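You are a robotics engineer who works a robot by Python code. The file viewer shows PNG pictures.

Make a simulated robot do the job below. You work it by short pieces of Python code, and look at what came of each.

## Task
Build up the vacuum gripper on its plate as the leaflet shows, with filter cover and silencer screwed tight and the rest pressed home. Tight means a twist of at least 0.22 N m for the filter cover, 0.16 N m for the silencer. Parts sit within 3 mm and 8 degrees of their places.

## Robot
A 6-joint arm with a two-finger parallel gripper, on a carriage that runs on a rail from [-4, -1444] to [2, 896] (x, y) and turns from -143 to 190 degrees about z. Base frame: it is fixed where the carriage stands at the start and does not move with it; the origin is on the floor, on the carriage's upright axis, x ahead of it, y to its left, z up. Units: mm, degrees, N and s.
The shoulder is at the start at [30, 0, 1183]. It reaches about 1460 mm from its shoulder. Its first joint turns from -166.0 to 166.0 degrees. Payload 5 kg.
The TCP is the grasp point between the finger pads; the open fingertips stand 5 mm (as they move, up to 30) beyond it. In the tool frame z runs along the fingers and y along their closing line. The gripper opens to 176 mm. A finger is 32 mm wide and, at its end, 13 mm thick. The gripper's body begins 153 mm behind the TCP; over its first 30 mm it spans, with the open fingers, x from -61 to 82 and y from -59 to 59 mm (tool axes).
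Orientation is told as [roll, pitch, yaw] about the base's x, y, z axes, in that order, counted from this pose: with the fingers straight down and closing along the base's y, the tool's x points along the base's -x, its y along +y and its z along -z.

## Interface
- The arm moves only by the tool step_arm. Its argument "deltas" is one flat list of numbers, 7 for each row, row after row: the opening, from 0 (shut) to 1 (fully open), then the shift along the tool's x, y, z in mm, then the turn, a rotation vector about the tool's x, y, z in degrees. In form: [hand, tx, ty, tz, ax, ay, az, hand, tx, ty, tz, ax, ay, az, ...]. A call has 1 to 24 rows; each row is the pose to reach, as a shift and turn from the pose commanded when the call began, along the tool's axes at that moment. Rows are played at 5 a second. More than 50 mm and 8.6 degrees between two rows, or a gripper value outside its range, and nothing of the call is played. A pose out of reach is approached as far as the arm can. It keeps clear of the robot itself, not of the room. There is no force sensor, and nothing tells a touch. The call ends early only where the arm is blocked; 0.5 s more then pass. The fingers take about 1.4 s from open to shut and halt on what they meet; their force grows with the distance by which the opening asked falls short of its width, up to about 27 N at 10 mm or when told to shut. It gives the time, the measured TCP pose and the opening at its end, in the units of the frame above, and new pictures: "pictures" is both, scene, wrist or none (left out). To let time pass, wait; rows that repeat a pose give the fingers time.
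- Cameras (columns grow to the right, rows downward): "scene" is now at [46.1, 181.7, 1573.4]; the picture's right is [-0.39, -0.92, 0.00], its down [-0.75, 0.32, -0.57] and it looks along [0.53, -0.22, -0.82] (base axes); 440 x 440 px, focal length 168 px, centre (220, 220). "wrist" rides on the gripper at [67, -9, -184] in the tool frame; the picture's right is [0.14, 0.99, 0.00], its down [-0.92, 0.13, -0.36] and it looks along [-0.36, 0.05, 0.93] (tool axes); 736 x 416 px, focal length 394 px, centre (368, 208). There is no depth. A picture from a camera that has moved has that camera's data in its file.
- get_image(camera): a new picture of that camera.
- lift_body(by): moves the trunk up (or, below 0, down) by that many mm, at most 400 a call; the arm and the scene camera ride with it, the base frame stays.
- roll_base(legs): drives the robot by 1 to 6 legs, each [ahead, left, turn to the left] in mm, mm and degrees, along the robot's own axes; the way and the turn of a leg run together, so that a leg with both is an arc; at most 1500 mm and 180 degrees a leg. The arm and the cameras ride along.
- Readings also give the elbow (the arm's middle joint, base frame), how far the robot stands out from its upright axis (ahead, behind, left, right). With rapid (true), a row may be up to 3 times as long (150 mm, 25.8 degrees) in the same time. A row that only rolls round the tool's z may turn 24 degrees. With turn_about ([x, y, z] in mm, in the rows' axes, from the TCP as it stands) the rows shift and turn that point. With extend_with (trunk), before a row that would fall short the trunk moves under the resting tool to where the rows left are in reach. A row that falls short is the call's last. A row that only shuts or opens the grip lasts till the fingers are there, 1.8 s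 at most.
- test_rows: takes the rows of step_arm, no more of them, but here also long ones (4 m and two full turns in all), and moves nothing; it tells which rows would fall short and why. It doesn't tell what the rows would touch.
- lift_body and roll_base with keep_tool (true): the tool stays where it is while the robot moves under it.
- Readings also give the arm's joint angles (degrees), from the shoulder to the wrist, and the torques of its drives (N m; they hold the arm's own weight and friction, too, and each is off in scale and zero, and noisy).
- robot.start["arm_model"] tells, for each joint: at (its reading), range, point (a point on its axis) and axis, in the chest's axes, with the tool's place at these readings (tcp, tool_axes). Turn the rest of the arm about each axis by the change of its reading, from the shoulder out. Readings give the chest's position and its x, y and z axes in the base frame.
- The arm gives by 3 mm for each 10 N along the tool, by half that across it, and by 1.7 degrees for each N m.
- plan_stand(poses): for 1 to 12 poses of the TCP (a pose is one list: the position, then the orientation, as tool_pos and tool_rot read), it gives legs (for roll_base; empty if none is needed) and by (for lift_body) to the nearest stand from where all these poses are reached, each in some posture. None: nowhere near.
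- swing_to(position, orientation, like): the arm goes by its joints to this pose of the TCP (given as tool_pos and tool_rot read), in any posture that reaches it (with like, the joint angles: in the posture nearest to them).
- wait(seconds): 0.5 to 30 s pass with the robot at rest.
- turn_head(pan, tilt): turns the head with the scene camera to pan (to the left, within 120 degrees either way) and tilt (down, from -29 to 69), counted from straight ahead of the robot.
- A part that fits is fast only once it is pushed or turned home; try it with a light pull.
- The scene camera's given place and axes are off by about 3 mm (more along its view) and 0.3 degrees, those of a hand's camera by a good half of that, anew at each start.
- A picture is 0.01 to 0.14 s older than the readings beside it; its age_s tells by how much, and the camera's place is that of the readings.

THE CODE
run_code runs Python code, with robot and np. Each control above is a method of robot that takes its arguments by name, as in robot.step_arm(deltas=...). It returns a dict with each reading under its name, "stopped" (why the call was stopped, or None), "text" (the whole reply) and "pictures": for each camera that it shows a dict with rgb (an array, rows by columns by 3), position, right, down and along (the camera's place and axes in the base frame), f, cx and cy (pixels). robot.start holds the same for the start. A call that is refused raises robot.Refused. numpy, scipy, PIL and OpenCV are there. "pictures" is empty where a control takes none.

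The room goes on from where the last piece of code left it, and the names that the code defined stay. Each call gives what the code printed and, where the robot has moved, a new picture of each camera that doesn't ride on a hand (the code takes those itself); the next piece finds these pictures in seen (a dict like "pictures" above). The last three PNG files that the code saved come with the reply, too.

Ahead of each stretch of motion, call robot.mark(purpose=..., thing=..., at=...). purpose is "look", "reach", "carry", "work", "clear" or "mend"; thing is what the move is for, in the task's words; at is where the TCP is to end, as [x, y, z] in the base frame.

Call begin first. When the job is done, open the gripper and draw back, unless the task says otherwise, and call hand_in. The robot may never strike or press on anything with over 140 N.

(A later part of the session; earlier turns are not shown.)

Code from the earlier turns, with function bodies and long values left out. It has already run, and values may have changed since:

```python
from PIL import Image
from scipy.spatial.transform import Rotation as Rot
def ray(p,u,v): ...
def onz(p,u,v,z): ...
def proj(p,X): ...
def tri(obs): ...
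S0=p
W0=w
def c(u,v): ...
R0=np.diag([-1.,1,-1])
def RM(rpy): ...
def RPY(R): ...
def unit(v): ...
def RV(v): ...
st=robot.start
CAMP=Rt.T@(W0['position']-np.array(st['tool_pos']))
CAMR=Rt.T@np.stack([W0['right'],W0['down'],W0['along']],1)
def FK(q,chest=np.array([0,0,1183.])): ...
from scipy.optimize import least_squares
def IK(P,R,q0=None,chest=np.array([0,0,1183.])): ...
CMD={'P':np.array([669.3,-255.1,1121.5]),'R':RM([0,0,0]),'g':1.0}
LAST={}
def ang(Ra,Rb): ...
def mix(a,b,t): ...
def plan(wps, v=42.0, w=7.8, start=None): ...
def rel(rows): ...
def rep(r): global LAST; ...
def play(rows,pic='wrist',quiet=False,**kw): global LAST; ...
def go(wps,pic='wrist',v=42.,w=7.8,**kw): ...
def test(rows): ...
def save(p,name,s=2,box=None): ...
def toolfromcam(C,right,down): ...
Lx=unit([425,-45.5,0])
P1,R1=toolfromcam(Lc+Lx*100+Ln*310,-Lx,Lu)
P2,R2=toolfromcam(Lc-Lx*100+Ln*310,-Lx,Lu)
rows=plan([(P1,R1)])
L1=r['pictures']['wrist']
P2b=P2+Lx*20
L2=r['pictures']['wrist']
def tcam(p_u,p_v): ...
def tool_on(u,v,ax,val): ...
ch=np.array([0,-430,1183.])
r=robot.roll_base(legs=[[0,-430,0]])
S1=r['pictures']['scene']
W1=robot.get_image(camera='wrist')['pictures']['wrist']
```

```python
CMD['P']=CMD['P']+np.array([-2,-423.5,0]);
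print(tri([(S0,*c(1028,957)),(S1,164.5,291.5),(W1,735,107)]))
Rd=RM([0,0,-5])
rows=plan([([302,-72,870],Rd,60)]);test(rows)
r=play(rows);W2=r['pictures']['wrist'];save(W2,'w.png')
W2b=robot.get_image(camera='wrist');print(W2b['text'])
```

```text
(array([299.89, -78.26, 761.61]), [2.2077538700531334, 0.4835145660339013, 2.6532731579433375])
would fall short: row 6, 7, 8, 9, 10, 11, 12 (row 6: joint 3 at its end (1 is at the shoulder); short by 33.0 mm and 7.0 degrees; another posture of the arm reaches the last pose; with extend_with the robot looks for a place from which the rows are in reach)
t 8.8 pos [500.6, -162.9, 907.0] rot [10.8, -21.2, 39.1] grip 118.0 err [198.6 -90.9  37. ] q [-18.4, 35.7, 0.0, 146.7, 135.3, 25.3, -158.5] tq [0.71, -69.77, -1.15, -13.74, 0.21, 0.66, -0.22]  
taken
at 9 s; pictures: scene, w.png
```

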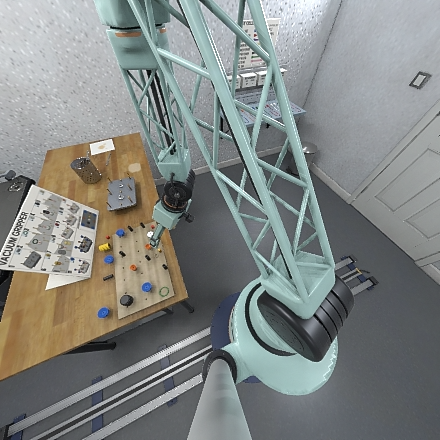

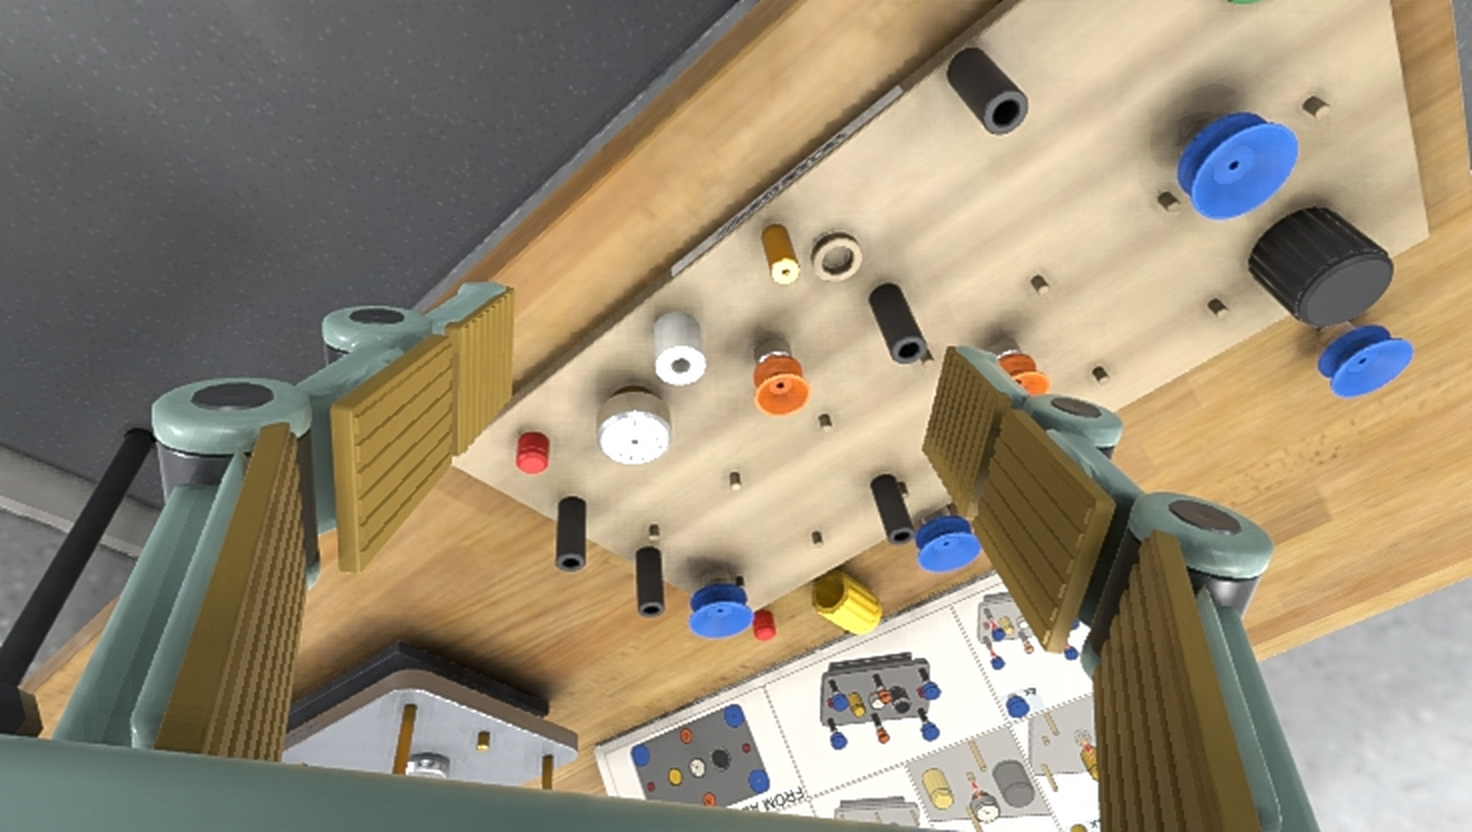

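```python
W2r=r
def sync(r=None):
    r=r or LAST;CMD.update(P=np.array(r['tool_pos']),R=RM(r['tool_rot']))
def chest(): return np.array(LAST['chest position'])
def test(rows):
    k=max(1,int(np.ceil(len(rows)/24)));rr=rows[::-1][::k][::-1]
    t=robot.test_rows(deltas=rel(rr))['text'];ok=t.startswith('every row')
    if not ok: print(t)
    return ok
def go(wps,pic='wrist',v=42.,w=7.8,**kw):
    rows=plan(wps,v,w)
    if not test(rows): raise RuntimeError('not in reach')
    return play(rows,pic,**kw)
sync();CMD['g']=118/176
q0=np.array(LAST['joint angles']);print(FK(q0,chest())[0],chest())
qm,ok=IK(np.array([370,-65,890]),Rd,chest=chest());print(qm,ok)
qe,ok=IK(np.array([302,-72,860]),Rd,q0=qm,chest=chest());print(qe,ok)
off=CMD['P']-FK(q0,chest())[0]
rows=[];n=12
for i in range(1,n+1):
    t=i/n;q=q0+(qm-q0)*t;P,R=FK(q,chest());rows.append((P+off*(1-t),Rot.from_matrix(R).as_matrix(),(118+(60-118)*t)/176))
rows[-1]=(np.array([370,-65,890.]),Rd,60/176)
rows+=plan([([302,-72,860],Rd,60)],start=rows[-1])
pr=(CMD['P'],CMD['R'])
for x in rows: print(x[0],RPY(x[1]),round(np.linalg.norm(x[0]-pr[0])),round(ang(x[1],pr[1]),1));pr=x
print(test(rows))
```

```text
[ 498.82 -160.67  907.49] [  -1.8 -422.7 1183.2]
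[-46.3   35.19   0.   140.09   0.01   4.73  51.3 ] True
[-52.01  38.24   0.   146.32  -0.    -4.56  57.02] True
[ 467.97 -140.93  905.29] [ 15.83 -16.38  35.12] 39 7.2
[ 436.95 -126.98  903.38] [ 18.69 -10.68  31.86] 34 6.8
[ 409.45 -119.76  901.27] [19.47 -4.85 29.02] 29 6.5
[ 386.92 -117.55  899.  ] [18.44  0.47 26.15] 23 6.2
[ 370.19 -118.36  896.66] [15.94  4.79 22.94] 17 5.9
[ 359.49 -120.15  894.4 ] [12.45  7.71 19.29] 11 5.6
[ 354.45 -120.93  892.35] [ 8.53  9.05 15.27] 5 5.4
[ 354.17 -118.98  890.68] [ 4.8   8.85 11.08] 3 5.2
[ 357.28 -112.98  889.52] [1.8  7.38 6.91] 7 5.0
[ 362.14 -102.09  888.98] [-0.07  5.07  2.86] 12 4.9
[366.97 -86.01 889.14] [-0.66  2.43 -1.08] 17 4.8
[370. -65. 890.] [ 0.  0. -5.] 21 4.7
[336.  -68.5 875. ] [ 0.  0. -5.] 37 0.0
[302. -72. 860.] [ 0.  0. -5.] 37 0.0
True
at 9 s; pictures: scene
```

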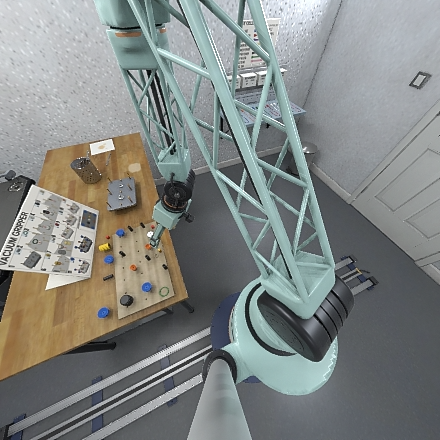

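```python
for dz in (60,100,140):
    ch=chest()+[0,0,dz];print(dz)
    for P in ([300,-78,785],[300,-78,850],[330,71,800],[932,37,820],[932,37,900],[1035,28,830],[495,-100,800]):
        print(' ',P,*IK(np.array(P),Rd,chest=ch))
```

```text
60
  [300, -78, 785] [-51.74  55.43   0.   144.93   0.   -20.36  56.75] True
  [300, -78, 850] [-51.74  47.31   0.   146.56   0.   -13.87  56.75] True
  [330, 71, 800] [-58.56  52.37   0.   128.65  -0.02  -1.01  63.58] True
  [932, 37, 820] [-26.96  70.04   0.    60.22   0.    49.74  31.96] True
  [932, 37, 900] [-26.96  65.15   0.    61.18   0.    53.68  31.96] True
  [1035, 28, 830] [-24.11  81.54   0.    30.05   0.    68.41  29.12] True
  [495, -100, 800] [-34.65  52.3    0.   130.02  -0.01  -2.31  39.67] True
100
  [300, -78, 785] [-51.74  60.18   0.   143.41   0.   -23.59  56.75] True
  [300, -78, 850] [-51.74  52.36   0.   145.69   0.   -18.04  56.75] True
  [330, 71, 800] [-58.56  56.38   0.   127.54  -0.    -3.91  63.57] True
  [932, 37, 820] [-26.96  72.71   0.    59.15   0.    48.15  31.96] True
  [932, 37, 900] [-26.96  67.52   0.    60.89   0.    51.59  31.96] True
  [1035, 28, 830] [-24.11  84.54   0.    27.81   0.    67.65  29.12] True
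  [495, -100, 800] [-34.65  56.36   0.   128.9    0.    -5.25  39.66] True
140
  [300, -78, 785] [-51.74  64.72   0.   141.52   0.   -26.24  56.75] True
  [300, -78, 850] [-51.74  57.24   0.   144.41   0.   -21.64  56.75] True
  [330, 71, 800] [-58.56  60.34   0.   126.11   0.    -6.45  63.57] True
  [932, 37, 820] [-26.96  75.52   0.    57.67   0.    46.82  31.96] True
  [932, 37, 900] [-26.96  70.04   0.    60.22   0.    49.74  31.96] True
  [1035, 28, 830] [-24.11  88.12   0.    24.14   0.    67.74  29.12] True
  [495, -100, 800] [-34.65  60.37   0.   127.45   0.    -7.82  39.66] True
at 9 s; pictures: none, as the robot has not moved
```

```python
robot.mark(purpose='reach',thing='O-ring',at=[301,-77,840])
r=robot.lift_body(by=100,keep_tool=True);rep(r);sync()
def jrows(Pe,Re,ge,n,qseed=None):
    q0=np.array(LAST['joint angles']);qm,ok=IK(np.array(Pe,float),Re,q0=qseed,chest=chest());assert ok,qm
    off=CMD['P']-FK(q0,chest())[0];rows=[]
    for i in range(1,n+1):
        t=i/n;P,R=FK(q0+(qm-q0)*t,chest());rows.append((P+off*(1-t),Rot.from_matrix(R).as_matrix(),CMD['g']+(ge/176-CMD['g'])*t))
    rows[-1]=(np.array(Pe,float),Re,ge/176);return rows
rows=jrows([380,-65,885],Rd,60,12)
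rows+=plan([([301,-77,840],Rd,60)],start=rows[-1],v=35)
print(min(x[0][2] for x in rows[:12]))
assert test(rows)
r=play(rows);W3=r['pictures']['wrist'];W3r=r;save(W3,'w.png')
```

```text
t 10.9 pos [501.1, -163.2, 909.3] rot [11.3, -21.0, 39.1] grip 118.0 err [ 0.5 -0.3  2.3] q [-18.1, 48.1, 0.0, 145.9, 146.8, 34.3, -172.1] tq [0.69, -76.19, -1.37, -9.94, -0.45, 0.69, -0.04]  
885.0
Traceback (most recent call last):
  File "code12", line 14, in <module>
    r=play(rows);W3=r['pictures']['wrist'];W3r=r;save(W3,'w.png')
  File "code5", line 34, in play
    r=robot.step_arm(**a)
Refused: row 1 steps farther than a row can; nothing moved
at 11 s; pictures: scene
```

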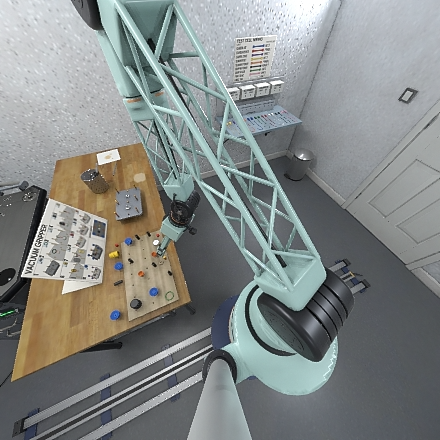

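```python
def resample(rows,v=42.,w=7.8):
    pts=[(CMD['P'],CMD['R'],CMD['g'])]+rows
    s=np.r_[0,np.cumsum([max(np.linalg.norm(b[0]-a[0])/v,ang(a[1],b[1])/w,1e-4) for a,b in zip(pts,pts[1:])])]
    n=int(np.ceil(s[-1]));out=[]
    for t in np.linspace(0,s[-1],n+1)[1:]:
        i=min(np.searchsorted(s,t-1e-9)-1,len(pts)-2);out.append(mix(pts[i],pts[i+1],(t-s[i])/(s[i+1]-s[i])))
    return out
rows=resample(jrows([380,-65,885],Rd,60,40),v=35,w=6.5)
rows+=plan([([301,-77,840],Rd,60)],start=rows[-1],v=35)
pr=(CMD['P'],CMD['R'])
for x in rows: print(x[0],RPY(x[1]),round(np.linalg.norm(x[0]-pr[0])),round(ang(x[1],pr[1]),1));pr=x
assert test(rows)
r=play(rows);W3=r['pictures']['wrist'];W3r=r;save(W3,'w.png')
```

```text
[ 473.22 -145.39  908.79] [ 16.16 -17.29  35.97] 33 6.1
[ 443.8  -132.22  908.49] [ 19.86 -12.54  33.5 ] 32 6.1
[ 414.47 -124.31  908.23] [22.18 -7.06 31.56] 30 6.1
[ 386.59 -121.69  907.83] [23.01 -1.2  29.9 ] 28 6.1
[ 361.9  -124.28  907.07] [22.19  4.64 28.18] 25 6.1
[ 341.94 -130.99  905.76] [19.72  9.96 26.04] 21 6.1
[ 328.43 -140.36  903.76] [15.64 14.16 23.18] 17 6.1
[ 322.72 -150.02  900.99] [10.31 16.6  19.48] 12 6.1
[ 325.23 -156.8   897.53] [ 4.55 16.81 15.19] 8 6.1
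[ 335.02 -157.26  893.67] [-0.52 14.73 10.77] 11 6.1
[ 349.6  -148.38  889.87] [-3.81 10.86  6.55] 17 6.1
[ 365.02 -127.97  886.8 ] [-4.59  6.22  2.53] 26 6.1
[376.3  -97.84 885.09] [-2.96  2.21 -1.42] 32 5.9
[380. -65. 885.] [ 0.  0. -5.] 33 5.2
[353.67 -69.   870.  ] [ 0.  0. -5.] 31 0.0
[327.33 -73.   855.  ] [ 0.  0. -5.] 31 0.0
[301. -77. 840.] [ 0.  0. -5.] 31 0.0
t 16.6 pos [301.4, -76.0, 838.1] rot [-0.1, -0.1, -5.2] grip 60.0 err [ 0.4  1.  -1.9] q [-52.0, 53.7, 0.0, 144.8, 0.2, -18.5, 57.0] tq [0.82, -79.17, -1.45, -7.17, -0.26, -0.5, -0.01]
at 17 s; pictures: scene, w.png
```

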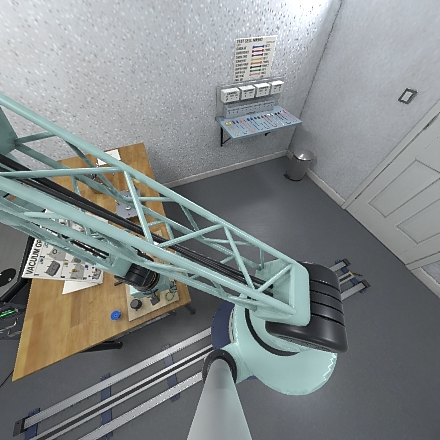

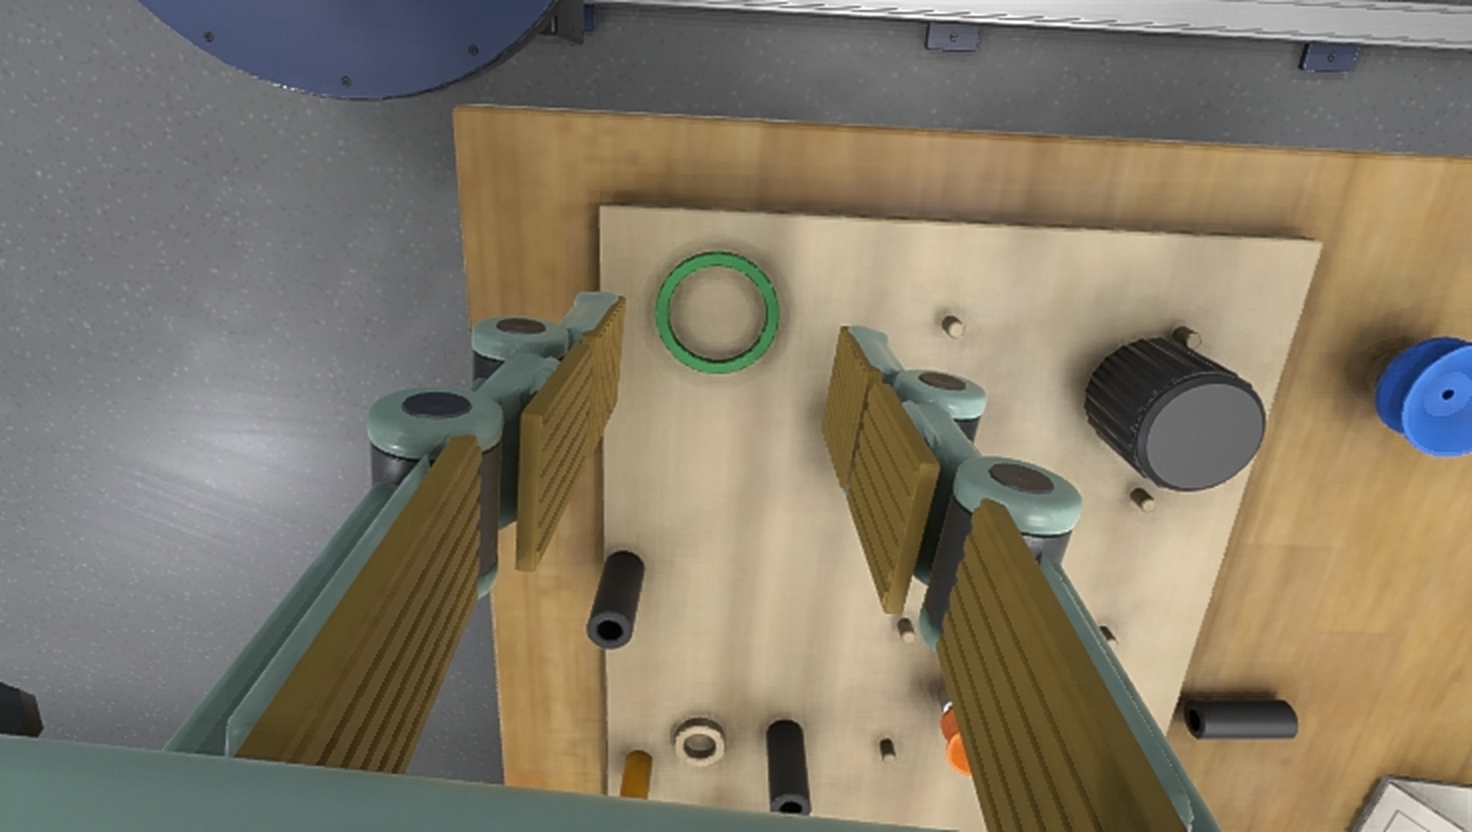

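```python
from PIL import ImageDraw
def sheet(items,name,h=16,s=8,cols=6):
    # items: (pic,u,v,label[,extra points]) ; crops with a cross at u,v
    n=len(items);rows_=(n+cols-1)//cols;T=2*h*s
    im=Image.new('RGB',(T*min(cols,n),T*rows_))
    for i,it in enumerate(items):
        p,u,v,lab=it[:4]
        c_=Image.fromarray(p['rgb']).transform((T,T),Image.EXTENT,(u-h,v-h,u+h,v+h),Image.BICUBIC)
        d=ImageDraw.Draw(c_);m=T/2
        if len(it)>4:
            for (a,b) in it[4]:
                x=(a-u+h)*s;y=(b-v+h)*s;d.ellipse([x-1,y-1,x+1,y+1],fill=(255,0,255))
        else:
            d.line([m-7,m,m+7,m],fill=(255,0,255));d.line([m,m-7,m,m+7],fill=(255,0,255))
        d.text((3,3),str(lab),fill=(255,0,0));im.paste(c_,((i%cols)*T,(i//cols)*T))
    im.save(name)
V={'W0':W0,'W1':W1,'W2':W2,'W3':W3}
OB={'W0':dict(filt=(1009,78),gauge=(1018,161),or1=(1089,45),red1=(965,239),sA=(1038,292),sB=(1133,312),sC=(1296,101),b1=(1202,301),b2=(1368,114),FR=(918,291),p1=(1158,75),p2=(1126,176),p3=(1242,193),p4=(1095,268)),
'W1':dict(filt=(910,266),gauge=(814,297),or1=(951,316),red1=(704,265),sA=(672,362),sB=(683,420),sC=(905,449),sD=(1065,344),sE=(1294,246),bz=(1053,250),FR=(615,213),p1=(920,348),p2=(814,356),p3=(816,419),p4=(713,359)),
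'W2':dict(filt=(680,365),gauge=(634,441),or1=(781,385),red1=(533,462),sA=(570,562),sB=(651,608),sC=(899,535),sD=(907,349),sE=(1006,112),bz=(786,272),b3=(1234,165),b4=(1362,360),b1=(720,610),b2=(946,546),cov=(1348,287),p1=(827,425),p2=(735,485),p3=(818,542),p4=(654,536),NL=(1429,236),p5=(1322,110),p6=(1222,310),p7=(1043,287),p8=(1104,377)),
'W3':dict(sE=(609,629),sD=(790,808),b4=(1448,394),cov=(1205,436),NL=(1321,241),p5=(956,328),p6=(1147,503),p7=(907,634),p8=(1111,641))}
OB={k:{n:(a/2,b/2) for n,(a,b) in v.items()} for k,v in OB.items()}
sheet([(V[k],*OB[k][n],k+n) for k in ('W0','W1') for n in OB[k]],'a.png',h=14,s=8)
sheet([(V[k],*OB[k][n],k+n) for k in ('W2','W3') for n in OB[k]],'b.png',h=14,s=8,cols=7)
```

```text
at 17 s; pictures: a.png, b.png
```

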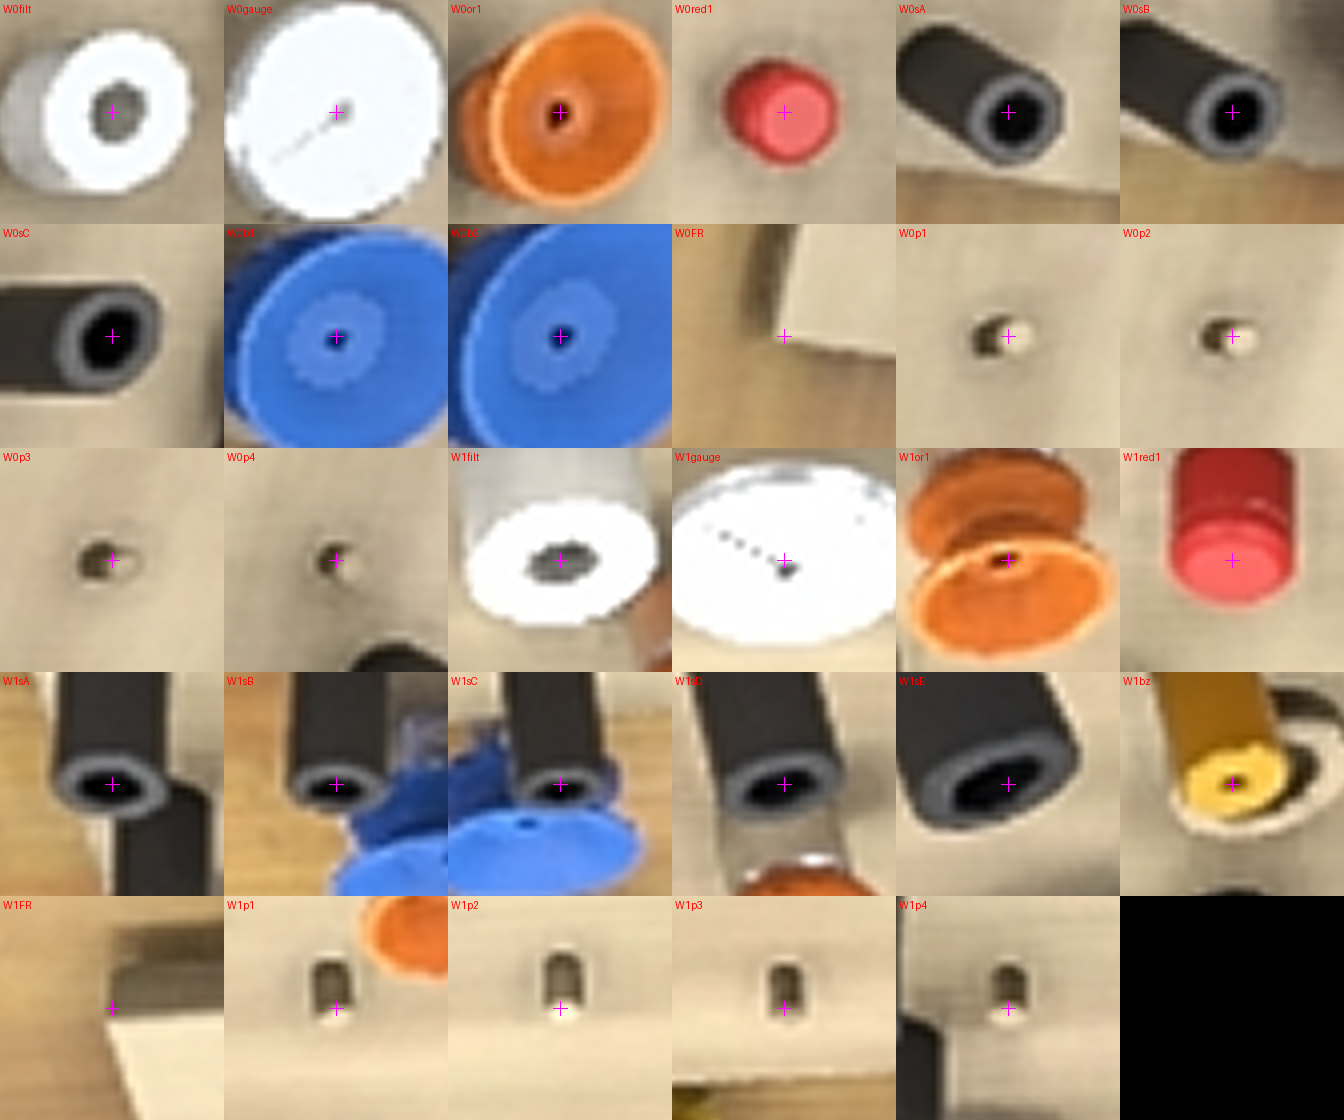

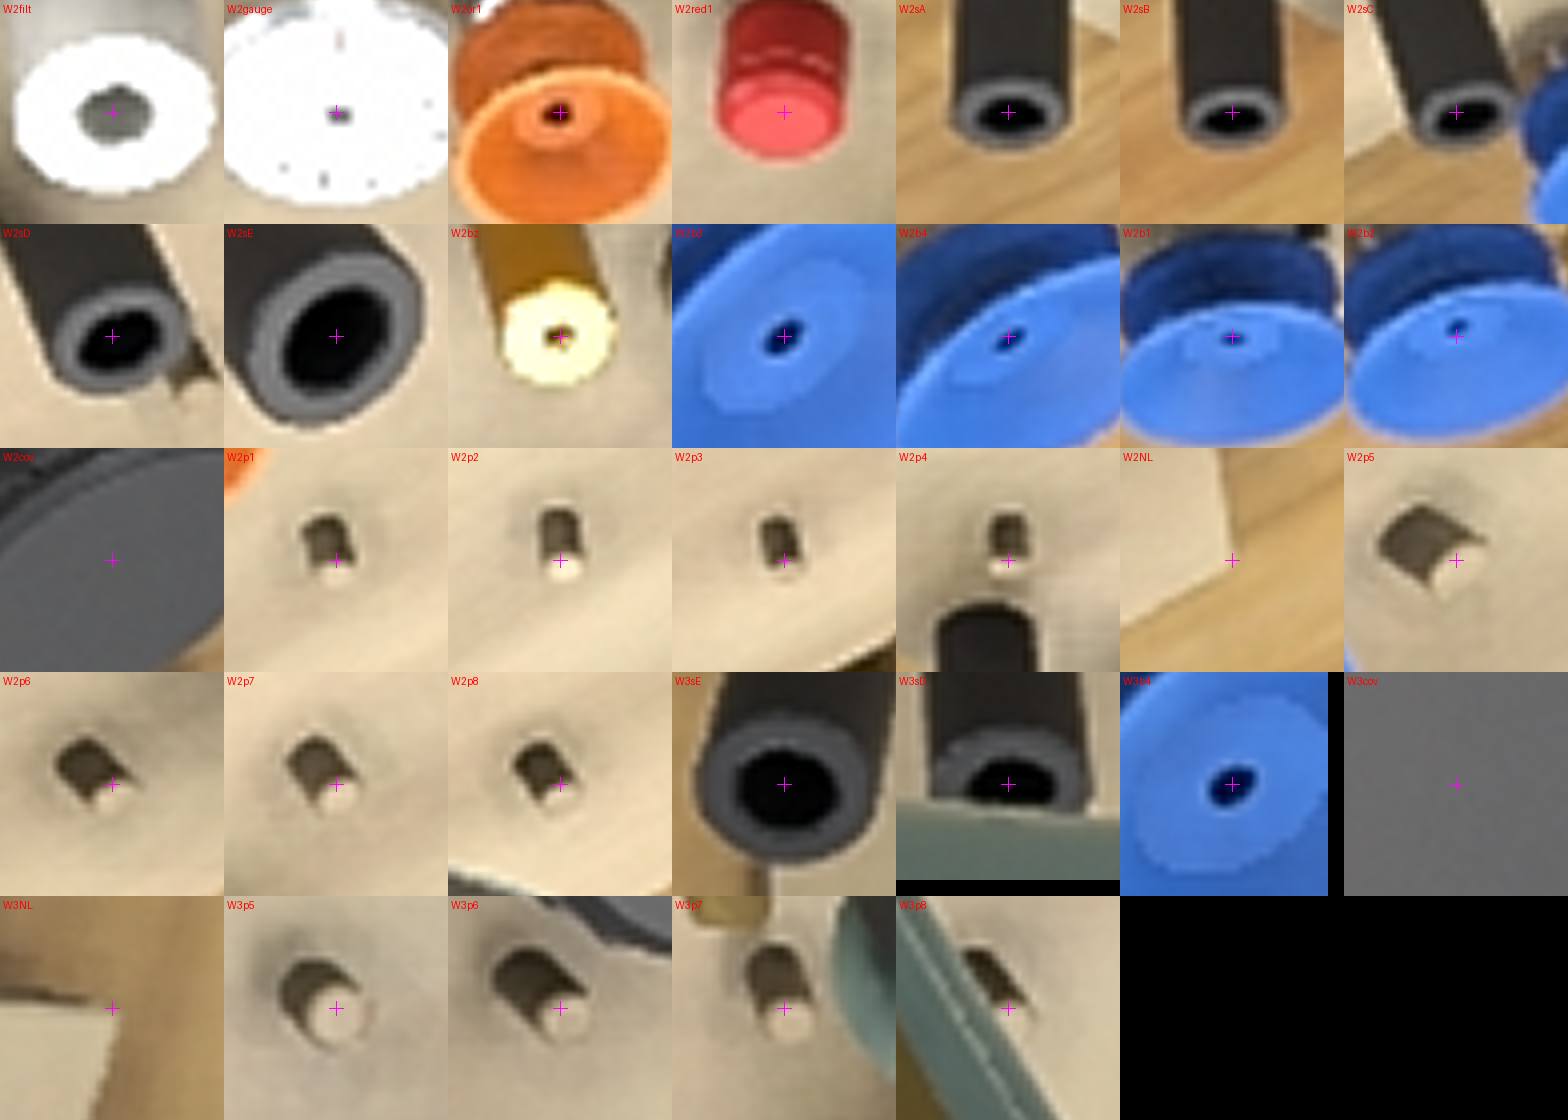

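```python
COR={'W0':dict(filt=(6,0),gauge=(6,-1),or1=(-3,2),red1=(9,3),sA=(3,5),sB=(1,2),sC=(-2,1),b1=(0,3),b2=(1,-1),FR=(-7,1),p1=(8,3),p2=(7,5),p3=(11,3),p4=(13,6)),
'W1':dict(filt=(2,2),gauge=(2,9),or1=(-4,-1),red1=(1,5),sA=(0,2),sB=(0,3),sC=(-2,3),sD=(-3,2),sE=(-9,-3),bz=(5,-2),FR=(-6,12),p1=(-1,7),p2=(3,4),p3=(3,12),p4=(0,6)),
'W2':dict(filt=(4,3),gauge=(3,3),or1=(-3,1),red1=(-1,9),sA=(2,4),sB=(1,6),sC=(10,4),sD=(7,4),sE=(0,0),bz=(-1,0),b3=(-1,1),b4=(2,2),b1=(3,2),b2=(3,-9),p1=(0,9),p2=(3,8),p3=(1,8),p4=(1,9),NL=(0,5),p5=(3,8),p6=(2,8),p7=(1,8),p8=(0,9)),
'W3':dict(sE=(2,6),sD=(3,2),b4=(0,2),NL=(8,3),p5=(3,5),p6=(2,8),p7=(5,6))}
OBS={k:{n:(OB[k][n][0]+d[0]/8,OB[k][n][1]+d[1]/8) for n,d in v.items()} for k,v in COR.items()}
def camR(p): return np.stack([p['right'],p['down'],p['along']],1)
for nm,p_,r_ in (('W0',W0,st),('W2',W2,W2r),('W3',W3,W3r)):
    Rt=RM(r_['tool_rot']);print(nm,Rt.T@(p_['position']-np.array(r_['tool_pos'])),Rot.from_matrix((Rt@CAMR).T@camR(p_)).as_rotvec(degrees=True))
def bundle(V,OBS,extra=None,sp=0.6,sr=0.15,loose={},show=True):
    names=sorted({n for v in OBS.values() for n in v if sum(n in o for o in OBS.values())>1});ks=list(OBS)
    X0=np.array([tri([(V[k],*OBS[k][n]) for k in ks if n in OBS[k]])[0] for n in names])
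    def f(x,det=False):
        he=x[:6];k1=x[6];vp=x[7:7+6*len(ks)].reshape(-1,6);X=x[7+6*len(ks):].reshape(-1,3);res=[];D={}
        for k,e in zip(ks,vp):
            Rc=camR(V[k]);C=V[k]['position']+Rc@CAMR.T@he[:3]+e[:3];Rc=RV(e[3:])@Rc@RV(he[3:])
            for n,uv in OBS[k].items():
                if n in names:
                    y=Rc.T@(X[names.index(n)]-C);y=y[:2]/y[2];y=y*(1+k1*(y@y));e_=y*394.5+[368,208]-np.array(uv);res+=list(e_/0.35);D[k+n]=e_
            res+=list(e[:3]/loose.get(k,sp))+list(e[3:]/sr)
        res+=list(he[:3]/2)+list(he[3:]/.2)+[k1/K1P]
        if extra: res+=extra(he)
        return D if det else np.array(res)
    s=least_squares(f,np.r_[np.zeros(7+6*len(ks)),X0.ravel()],loss='soft_l1')
    cov=np.linalg.inv(s.jac.T@s.jac);sd=np.sqrt(np.diag(cov))
    D=f(s.x,True);print('he',s.x[:6],'sd',sd[:6],'k1 %.4f'%s.x[6],'rms',np.sqrt(np.mean(np.array(list(D.values()))**2)))
    for k,e in zip(ks,s.x[7:7+6*len(ks)].reshape(-1,6)): print(k,e)
    PT=dict(zip(names,s.x[7+6*len(ks):].reshape(-1,3)))
    if show:
        for n in names: print(n,PT[n])
    return s.x[:6],PT
K1P=0.05
he,PT=bundle(V,OBS,loose={'W0':1.5})
sheet([(W0,375/2,289/2,'a'),(W0,381/2,410/2,'b'),(W0,1077/2,383/2,'c'),(W0,1043/2,495/2,'d'),(W2,513/2,290/2,'a'),(W2,512/2,400/2,'b'),(W2,948/2,348/2,'c'),(W2,922/2,450/2,'d'),(W3,625/2,298/2,'a'),(W3,618/2,403/2,'b'),(W3,841/2,328/2,'c'),(W3,822/2,428/2,'d')],'a.png',h=14,s=12,cols=4)
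```

```text
W0 [  66.2    -9.08 -185.82] [ 0. -0. -0.]
W2 [  66.62   -9.05 -182.76] [-0.09 -0.02 -0.03]
W3 [  65.47   -8.92 -183.6 ] [-0.02  0.06 -0.03]
he [ 1.46  2.66 -1.26 -0.12  0.12  0.08] sd [1.82 1.76 2.41 0.19 0.19 0.17] k1 0.0057 rms 0.1364667280596225
W0 [ 0.28  0.48 -0.21 -0.01 -0.08  0.09]
W1 [ 0.04  0.18 -0.1  -0.05  0.03 -0.04]
W2 [-0.25 -0.64  0.2   0.06  0.06  0.02]
W3 [ 0.16  0.2  -0.06  0.01 -0.04 -0.04]
FR [ 704.11 -116.98  757.34]
NL [266.83 120.33 758.34]
b1 [679.53  69.19 782.64]
b2 [550.6  137.58 771.18]
b4 [313.14 167.86 772.24]
bz [ 498.47 -104.98  787.59]
filt [562.42 -96.53 784.54]
gauge [608.39 -78.69 786.4 ]
or1 [538.49 -55.01 784.39]
p1 [546.61   1.84 766.22]
p2 [608.68   1.05 767.55]
p3 [608.39  80.97 767.21]
p4 [670.3    1.09 766.26]
p5 [299.84   1.44 767.21]
p6 [361.44  79.89 767.93]
p7 [422.91   0.79 767.29]
red1 [662.12 -95.29 774.44]
sA [685.92 -48.09 798.71]
sB [690.45  17.45 797.61]
sC [552.76  71.99 797.33]
sD [480.71 -42.88 798.54]
sE [ 402.1  -110.64  799.18]
at 17 s; pictures: a.png
```

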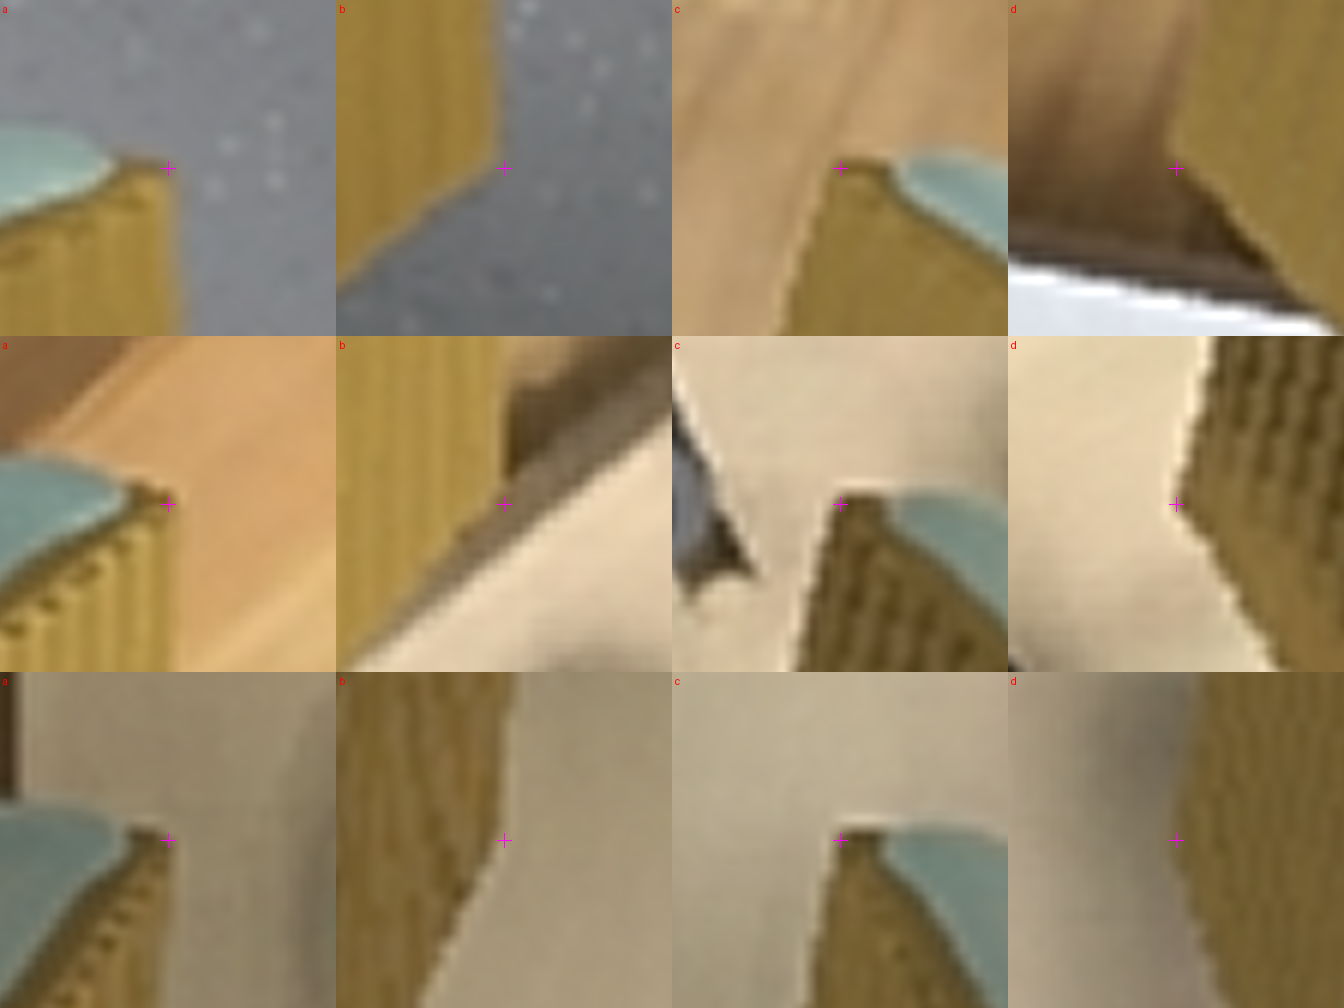

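```python
CAMP=R0.T@(W0['position']-np.array([669.3,-255.1,1121.5]));CAMR=Rot.from_matrix(R0.T@camR(W0)).as_matrix()
def toolpose(p):
    R=Rot.from_matrix(camR(p)@CAMR.T).as_matrix();return p['position']-R@CAMP,R
print(CAMP,toolpose(W3)[0],RPY(toolpose(W3)[1]))
FT={176.1:[(375,289,5,-7),(381,410,-4,-4),(1077,383,-7,-8),(1043,495,-8,-22)],118.:[(513,290,5,-10),(512,400,2,-12),(948,348,-5,-8),(922,450,-1,-2)],60.:[(625,298,4,-8),(618,403,-3,-3),(841,328,-1,-9),(822,428,-4,8)]}
FT={g:np.array([(a/2+c_/12,b/2+d/12) for a,b,c_,d in v]) for g,v in FT.items()}
def tproj(X,he):
    y=(np.atleast_2d(X)-CAMP-he[:3])@(CAMR@RV(he[3:]));return y[:,:2]/y[:,2:]*394.5+[368,208]
def fing(he,det=False):
    def f(x):
        res=[]
        for (g,uv),z in zip(FT.items(),x[2:]):
            h=g/2+x[1];w_=x[0]
            res+=list((tproj([[w_,-h,z],[-w_,-h,z],[w_,h,z],[-w_,h,z]],he)-uv).ravel()/.5)
        return np.array(res+[x[1]/.3])
    x=np.r_[16,0,np.ones(len(FT))*20.]
    for _ in range(5):
        r0=f(x);J=np.stack([(f(x+1e-3*e)-r0)/1e-3 for e in np.eye(len(x))],1);x=x-np.linalg.lstsq(J,r0,rcond=None)[0]
    if det: print('half width, gap, tip z',x,f(x)*.5)
    return list(f(x))
K1P=0.002
he,PT=bundle(V,OBS,extra=fing,sp=0.3,sr=0.06,loose={'W0':1.0});_=fing(he,True)
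```

```text
[  66.3   -9.3 -184.7] [302.28 -75.8  837.  ] [-0.15 -0.11 -5.15]
he [ 2.84  1.87 -3.3  -0.34  0.06  0.11] sd [0.58 0.61 1.38 0.15 0.14 0.07] k1 0.0013 rms 0.15098516904400752
W0 [ 0.65  0.22 -0.47 -0.01 -0.04  0.01]
W1 [ 0.05  0.07 -0.07 -0.02 -0.   -0.02]
W2 [-0.21 -0.17  0.14  0.03  0.02  0.03]
W3 [ 0.07  0.06 -0.03  0.01 -0.   -0.02]
FR [ 705.04 -118.25  759.06]
NL [266.26 120.67 759.27]
b1 [680.53  68.09 785.03]
b2 [551.44 137.16 773.24]
b4 [312.88 168.87 773.21]
bz [ 498.93 -105.94  788.94]
filt [563.08 -97.42 785.96]
gauge [609.19 -79.67 788.02]
or1 [539.12 -55.83 785.94]
p1 [547.36   1.02 768.09]
p2 [609.56   0.09 769.54]
p3 [609.34  80.03 769.53]
p4 [671.26  -0.03 768.41]
p5 [299.54   0.9  768.16]
p6 [361.59  79.93 768.92]
p7 [423.36   0.2  768.53]
red1 [663.01 -96.43 776.18]
sA [686.86 -49.24 800.69]
sB [691.4   16.29 799.88]
sC [553.5   71.33 799.37]
sD [481.23 -43.84 800.3 ]
sE [ 402.23 -111.87  800.65]
half width, gap, tip z [15.83  0.24  2.88 21.27 27.85] [ 0.17  0.32 -0.31 -0.46  0.14 -0.06  0.05 -0.04  0.68 -0.05 -0.54  0.07  0.01 -0.23 -0.09  0.28  0.35  0.27 -0.25  0.26 -0.05 -0.22 -0.2  -0.15  0.4 ]
at 17 s; pictures: none, as the robot has not moved
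```

```python
HE=he.copy()
def fix(p):
    Rc=camR(p);C=p['position']+Rc@CAMR.T@HE[:3];Rc=Rot.from_matrix(Rc@RV(HE[3:])).as_matrix()
    return dict(rgb=p['rgb'],position=C,right=Rc[:,0],down=Rc[:,1],along=Rc[:,2],f=394.5,cx=368.,cy=208.,raw=p)
from scipy import ndimage as ndi
def circ(c_,r,n=60,ax=None):
    t=np.linspace(0,2*np.pi,n,endpoint=False);a,b=np.array([1.,0,0]),np.array([0,1.,0])
    if ax is not None: ax=unit(ax);a=unit(np.cross(ax,[.3,.7,.1]));b=np.cross(ax,a)
    return np.array(c_)+r*(np.outer(np.cos(t),a)+np.outer(np.sin(t),b))
def green(p):
    a=p['rgb'].astype(float);return (a[...,1]-np.maximum(a[...,0],a[...,2]))>18
F3=fix(W3);m=green(F3);m[:, :320]=0;m[:,400:]=0;m[200:]=0
vv,uu=np.nonzero(m);X=np.array([onz(F3,u+.5,v+.5,761) for u,v in zip(uu,vv)])
s=least_squares(lambda x:np.linalg.norm(X[:,:2]-x[:2],axis=1)-x[2],[300,-77,19]);rr=np.linalg.norm(X[:,:2]-s.x[:2],axis=1)
print(s.x,np.percentile(rr,[1,50,99]));RING=s.x
F0,F1,F2=fix(W0),fix(W1),fix(W2)
save(W0,'a.png',s=7,box=(440,245,600,416));save(W1,'b.png',s=8,box=(120,170,260,290))
sheet([(F3,*proj(F3,[*s.x[:2],761]),'r',proj(F3,circ([*s.x[:2],761],s.x[2]))),(F1,700,107,'r',proj(F1,circ([*s.x[:2],761],s.x[2])))],'c.png',h=40,s=7)
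```

```text
[299.98 -79.74  19.05] [16.64 19.1  21.28]
at 17 s; pictures: a.png, b.png, c.png
```

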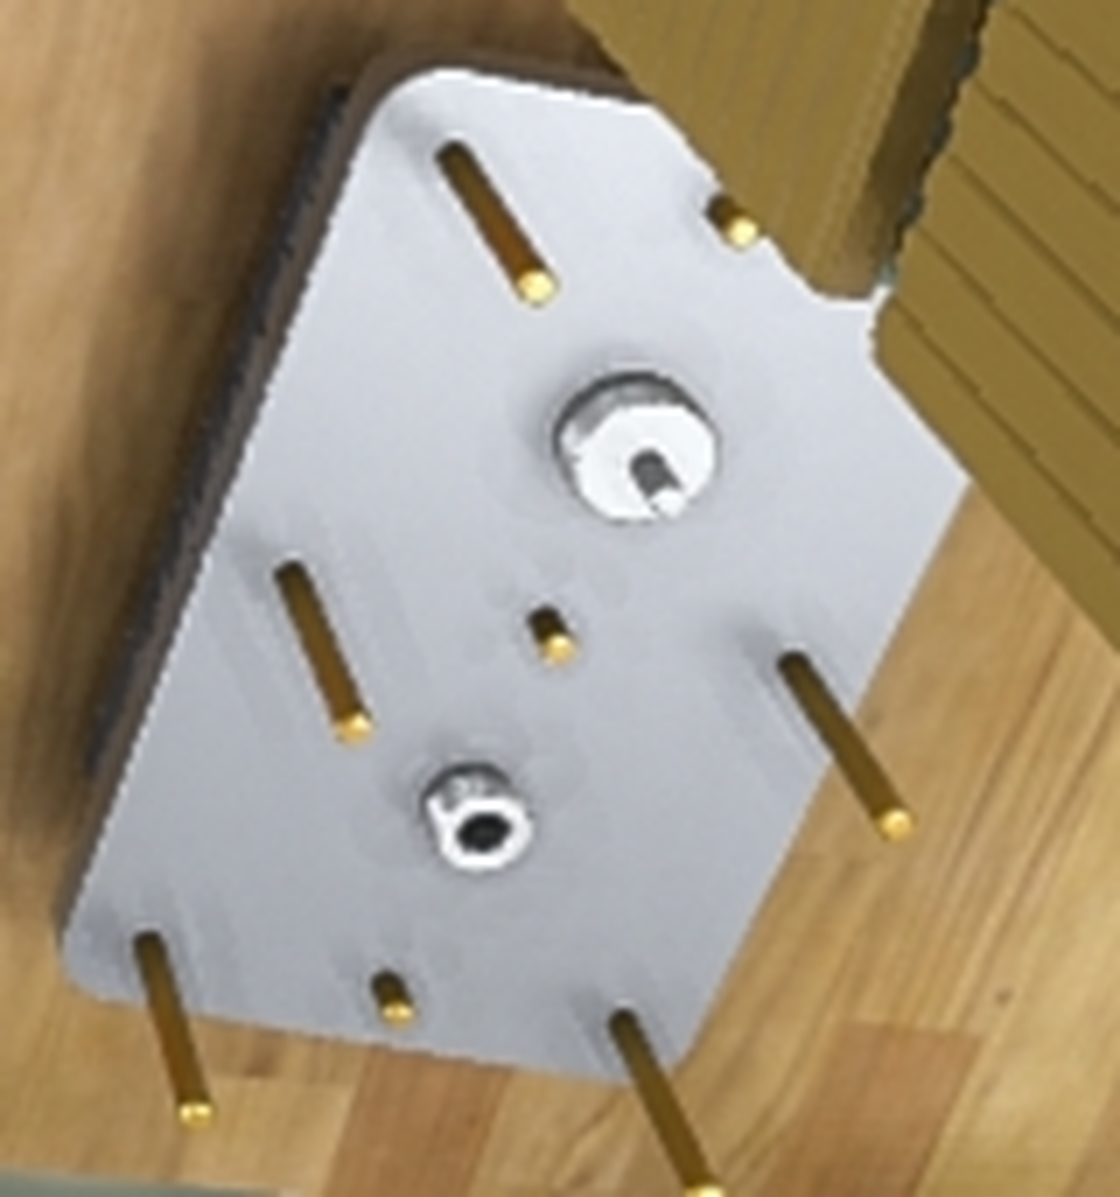

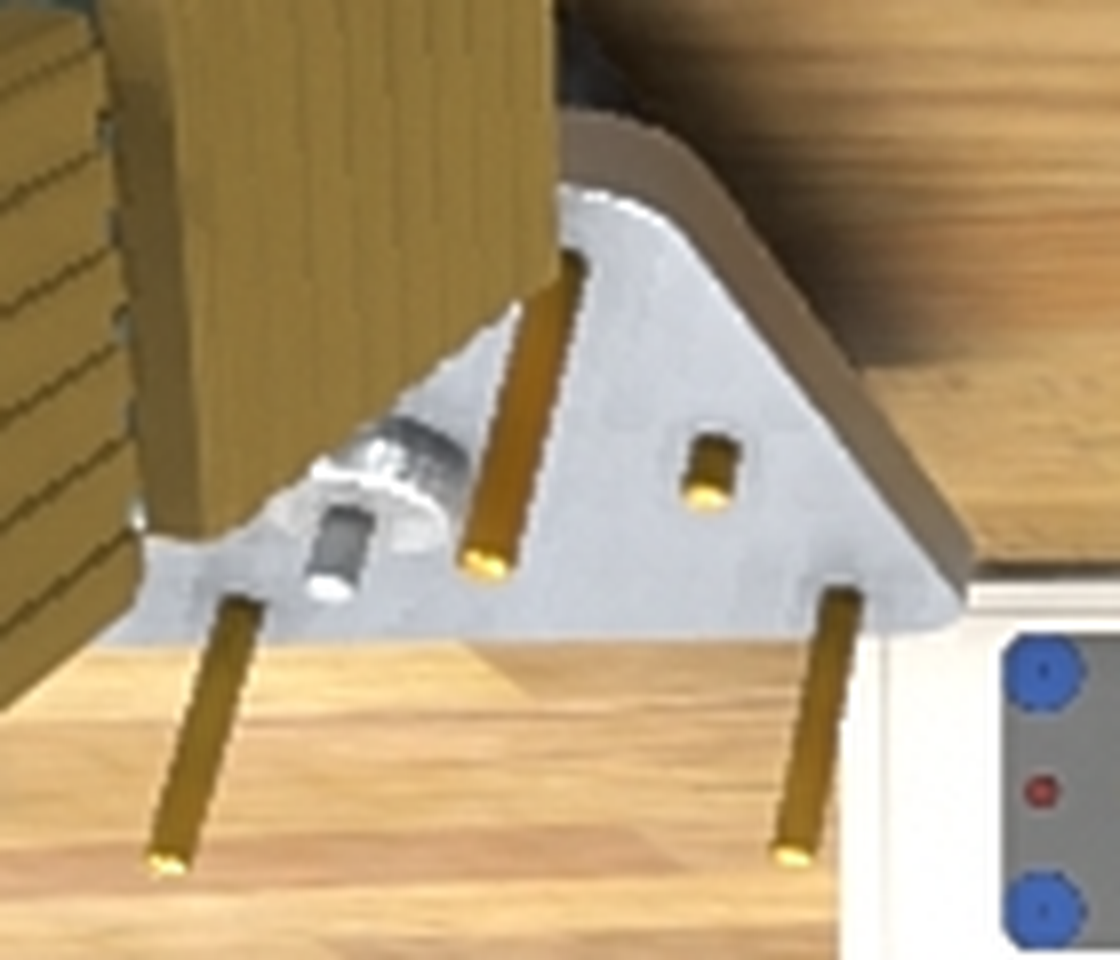

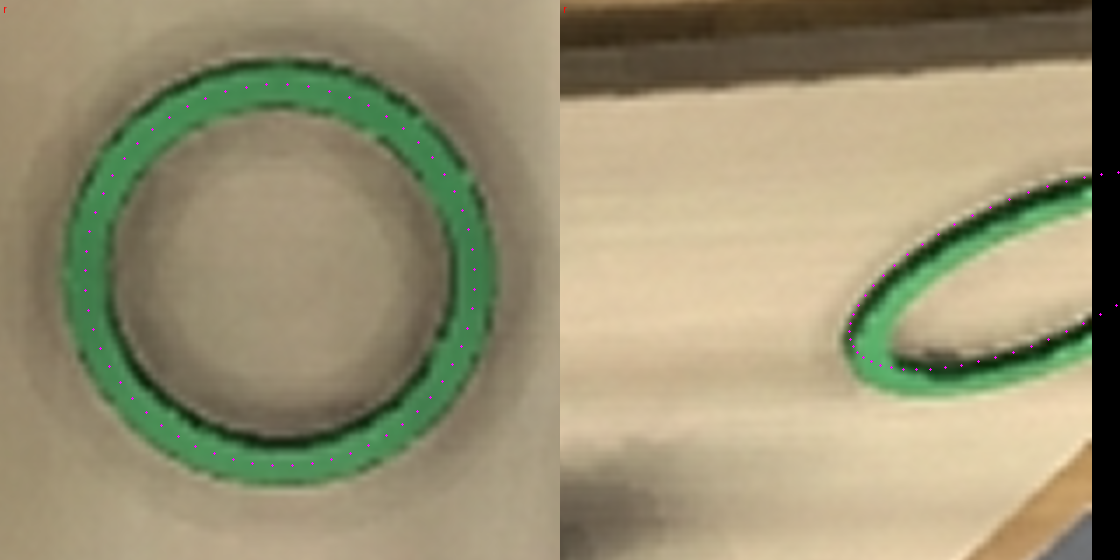

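```python
a0=lambda u,v:(440+u/7,245+v/7);a1=lambda u,v:(120+u/8,170+v/8)
for n,(A,B) in dict(NRtop=((537,287),(486,566)),NRbase=((452,155),(566,262)),stud=((741,231),(707,497)),pin=((668,502),(328,587)),pinbase=((648,466),(347,515)),MLtop=((896,823),(168,865)),MLbase=((793,663),(242,603))).items():
    print(n,*tri([(F0,*a0(*A)),(F1,*a1(*B))]))
def TP(r=None):
    r=r or LAST;return toolpose(r['pictures']['wrist'])
def rep(r):
    global LAST;LAST=r
    s='t %.1f '%r['clock']
    if 'wrist' in r['pictures']:
        P,R=TP(r);s+='pos %s rpy %s err %s '%(P,RPY(R),P-CMD['P'])
    print(s,'| read',r['tool_pos'],r['tool_rot'],'grip',r['grip_width'],'q',r['joint angles'],'tq',r['joint torques'],('STOP: '+str(r['stopped'])) if r['stopped'] else '')
print(TP(W3r)[0]-CMD['P'])
# my book-keeping of the commanded pose is reset to the measured one
CMD['P']=TP(W3r)[0].copy();CMD['R']=TP(W3r)[1].copy()
robot.mark(purpose='reach',thing='O-ring',at=[299.8,-79.8,788.5])
r=go([([299.8,-79.8,800],Rd,54,25),([299.8,-79.8,788.5],Rd,54,7)]);W4=fix(r['pictures']['wrist']);save(W4,'w.png',s=5,box=(240,100,500,280))
```

```text
NRtop [865.57 -20.06 848.87] [0.10757641539443336, 0.10757641539441781]
NRbase [864.37 -21.25 800.46] [0.1064038182621579, 0.106403818262422]
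stud [869.57  39.55 809.04] [0.035146904480352514, 0.03514690448008686]
pin [927.78  35.03 824.26] [0.028334080437733156, 0.02833408043787944]
pinbase [928.49  36.11 810.89] [0.2000631542683826, 0.2000631542682737]
MLtop [984.3   92.16 848.68] [0.2250210944473038, 0.22502109444748958]
MLbase [984.17  91.77 799.13] [0.12883533531487618, 0.12883533531488056]
[ 1.28  1.2  -3.  ]
t 17.5 pos [297.7  -78.02 789.73] rpy [-0.19  0.03 -5.02] err [-2.1   1.78  1.23]  | read [298.3, -78.3, 791.5] [-0.1, -0.1, -5.2] grip 54.4 q [-52.2, 59.4, 0.0, 143.6, 0.1, -22.9, 57.2] tq [0.25, -79.76, -1.34, -6.11, -0.27, -0.4, -0.11]
at 18 s; pictures: scene, w.png
```

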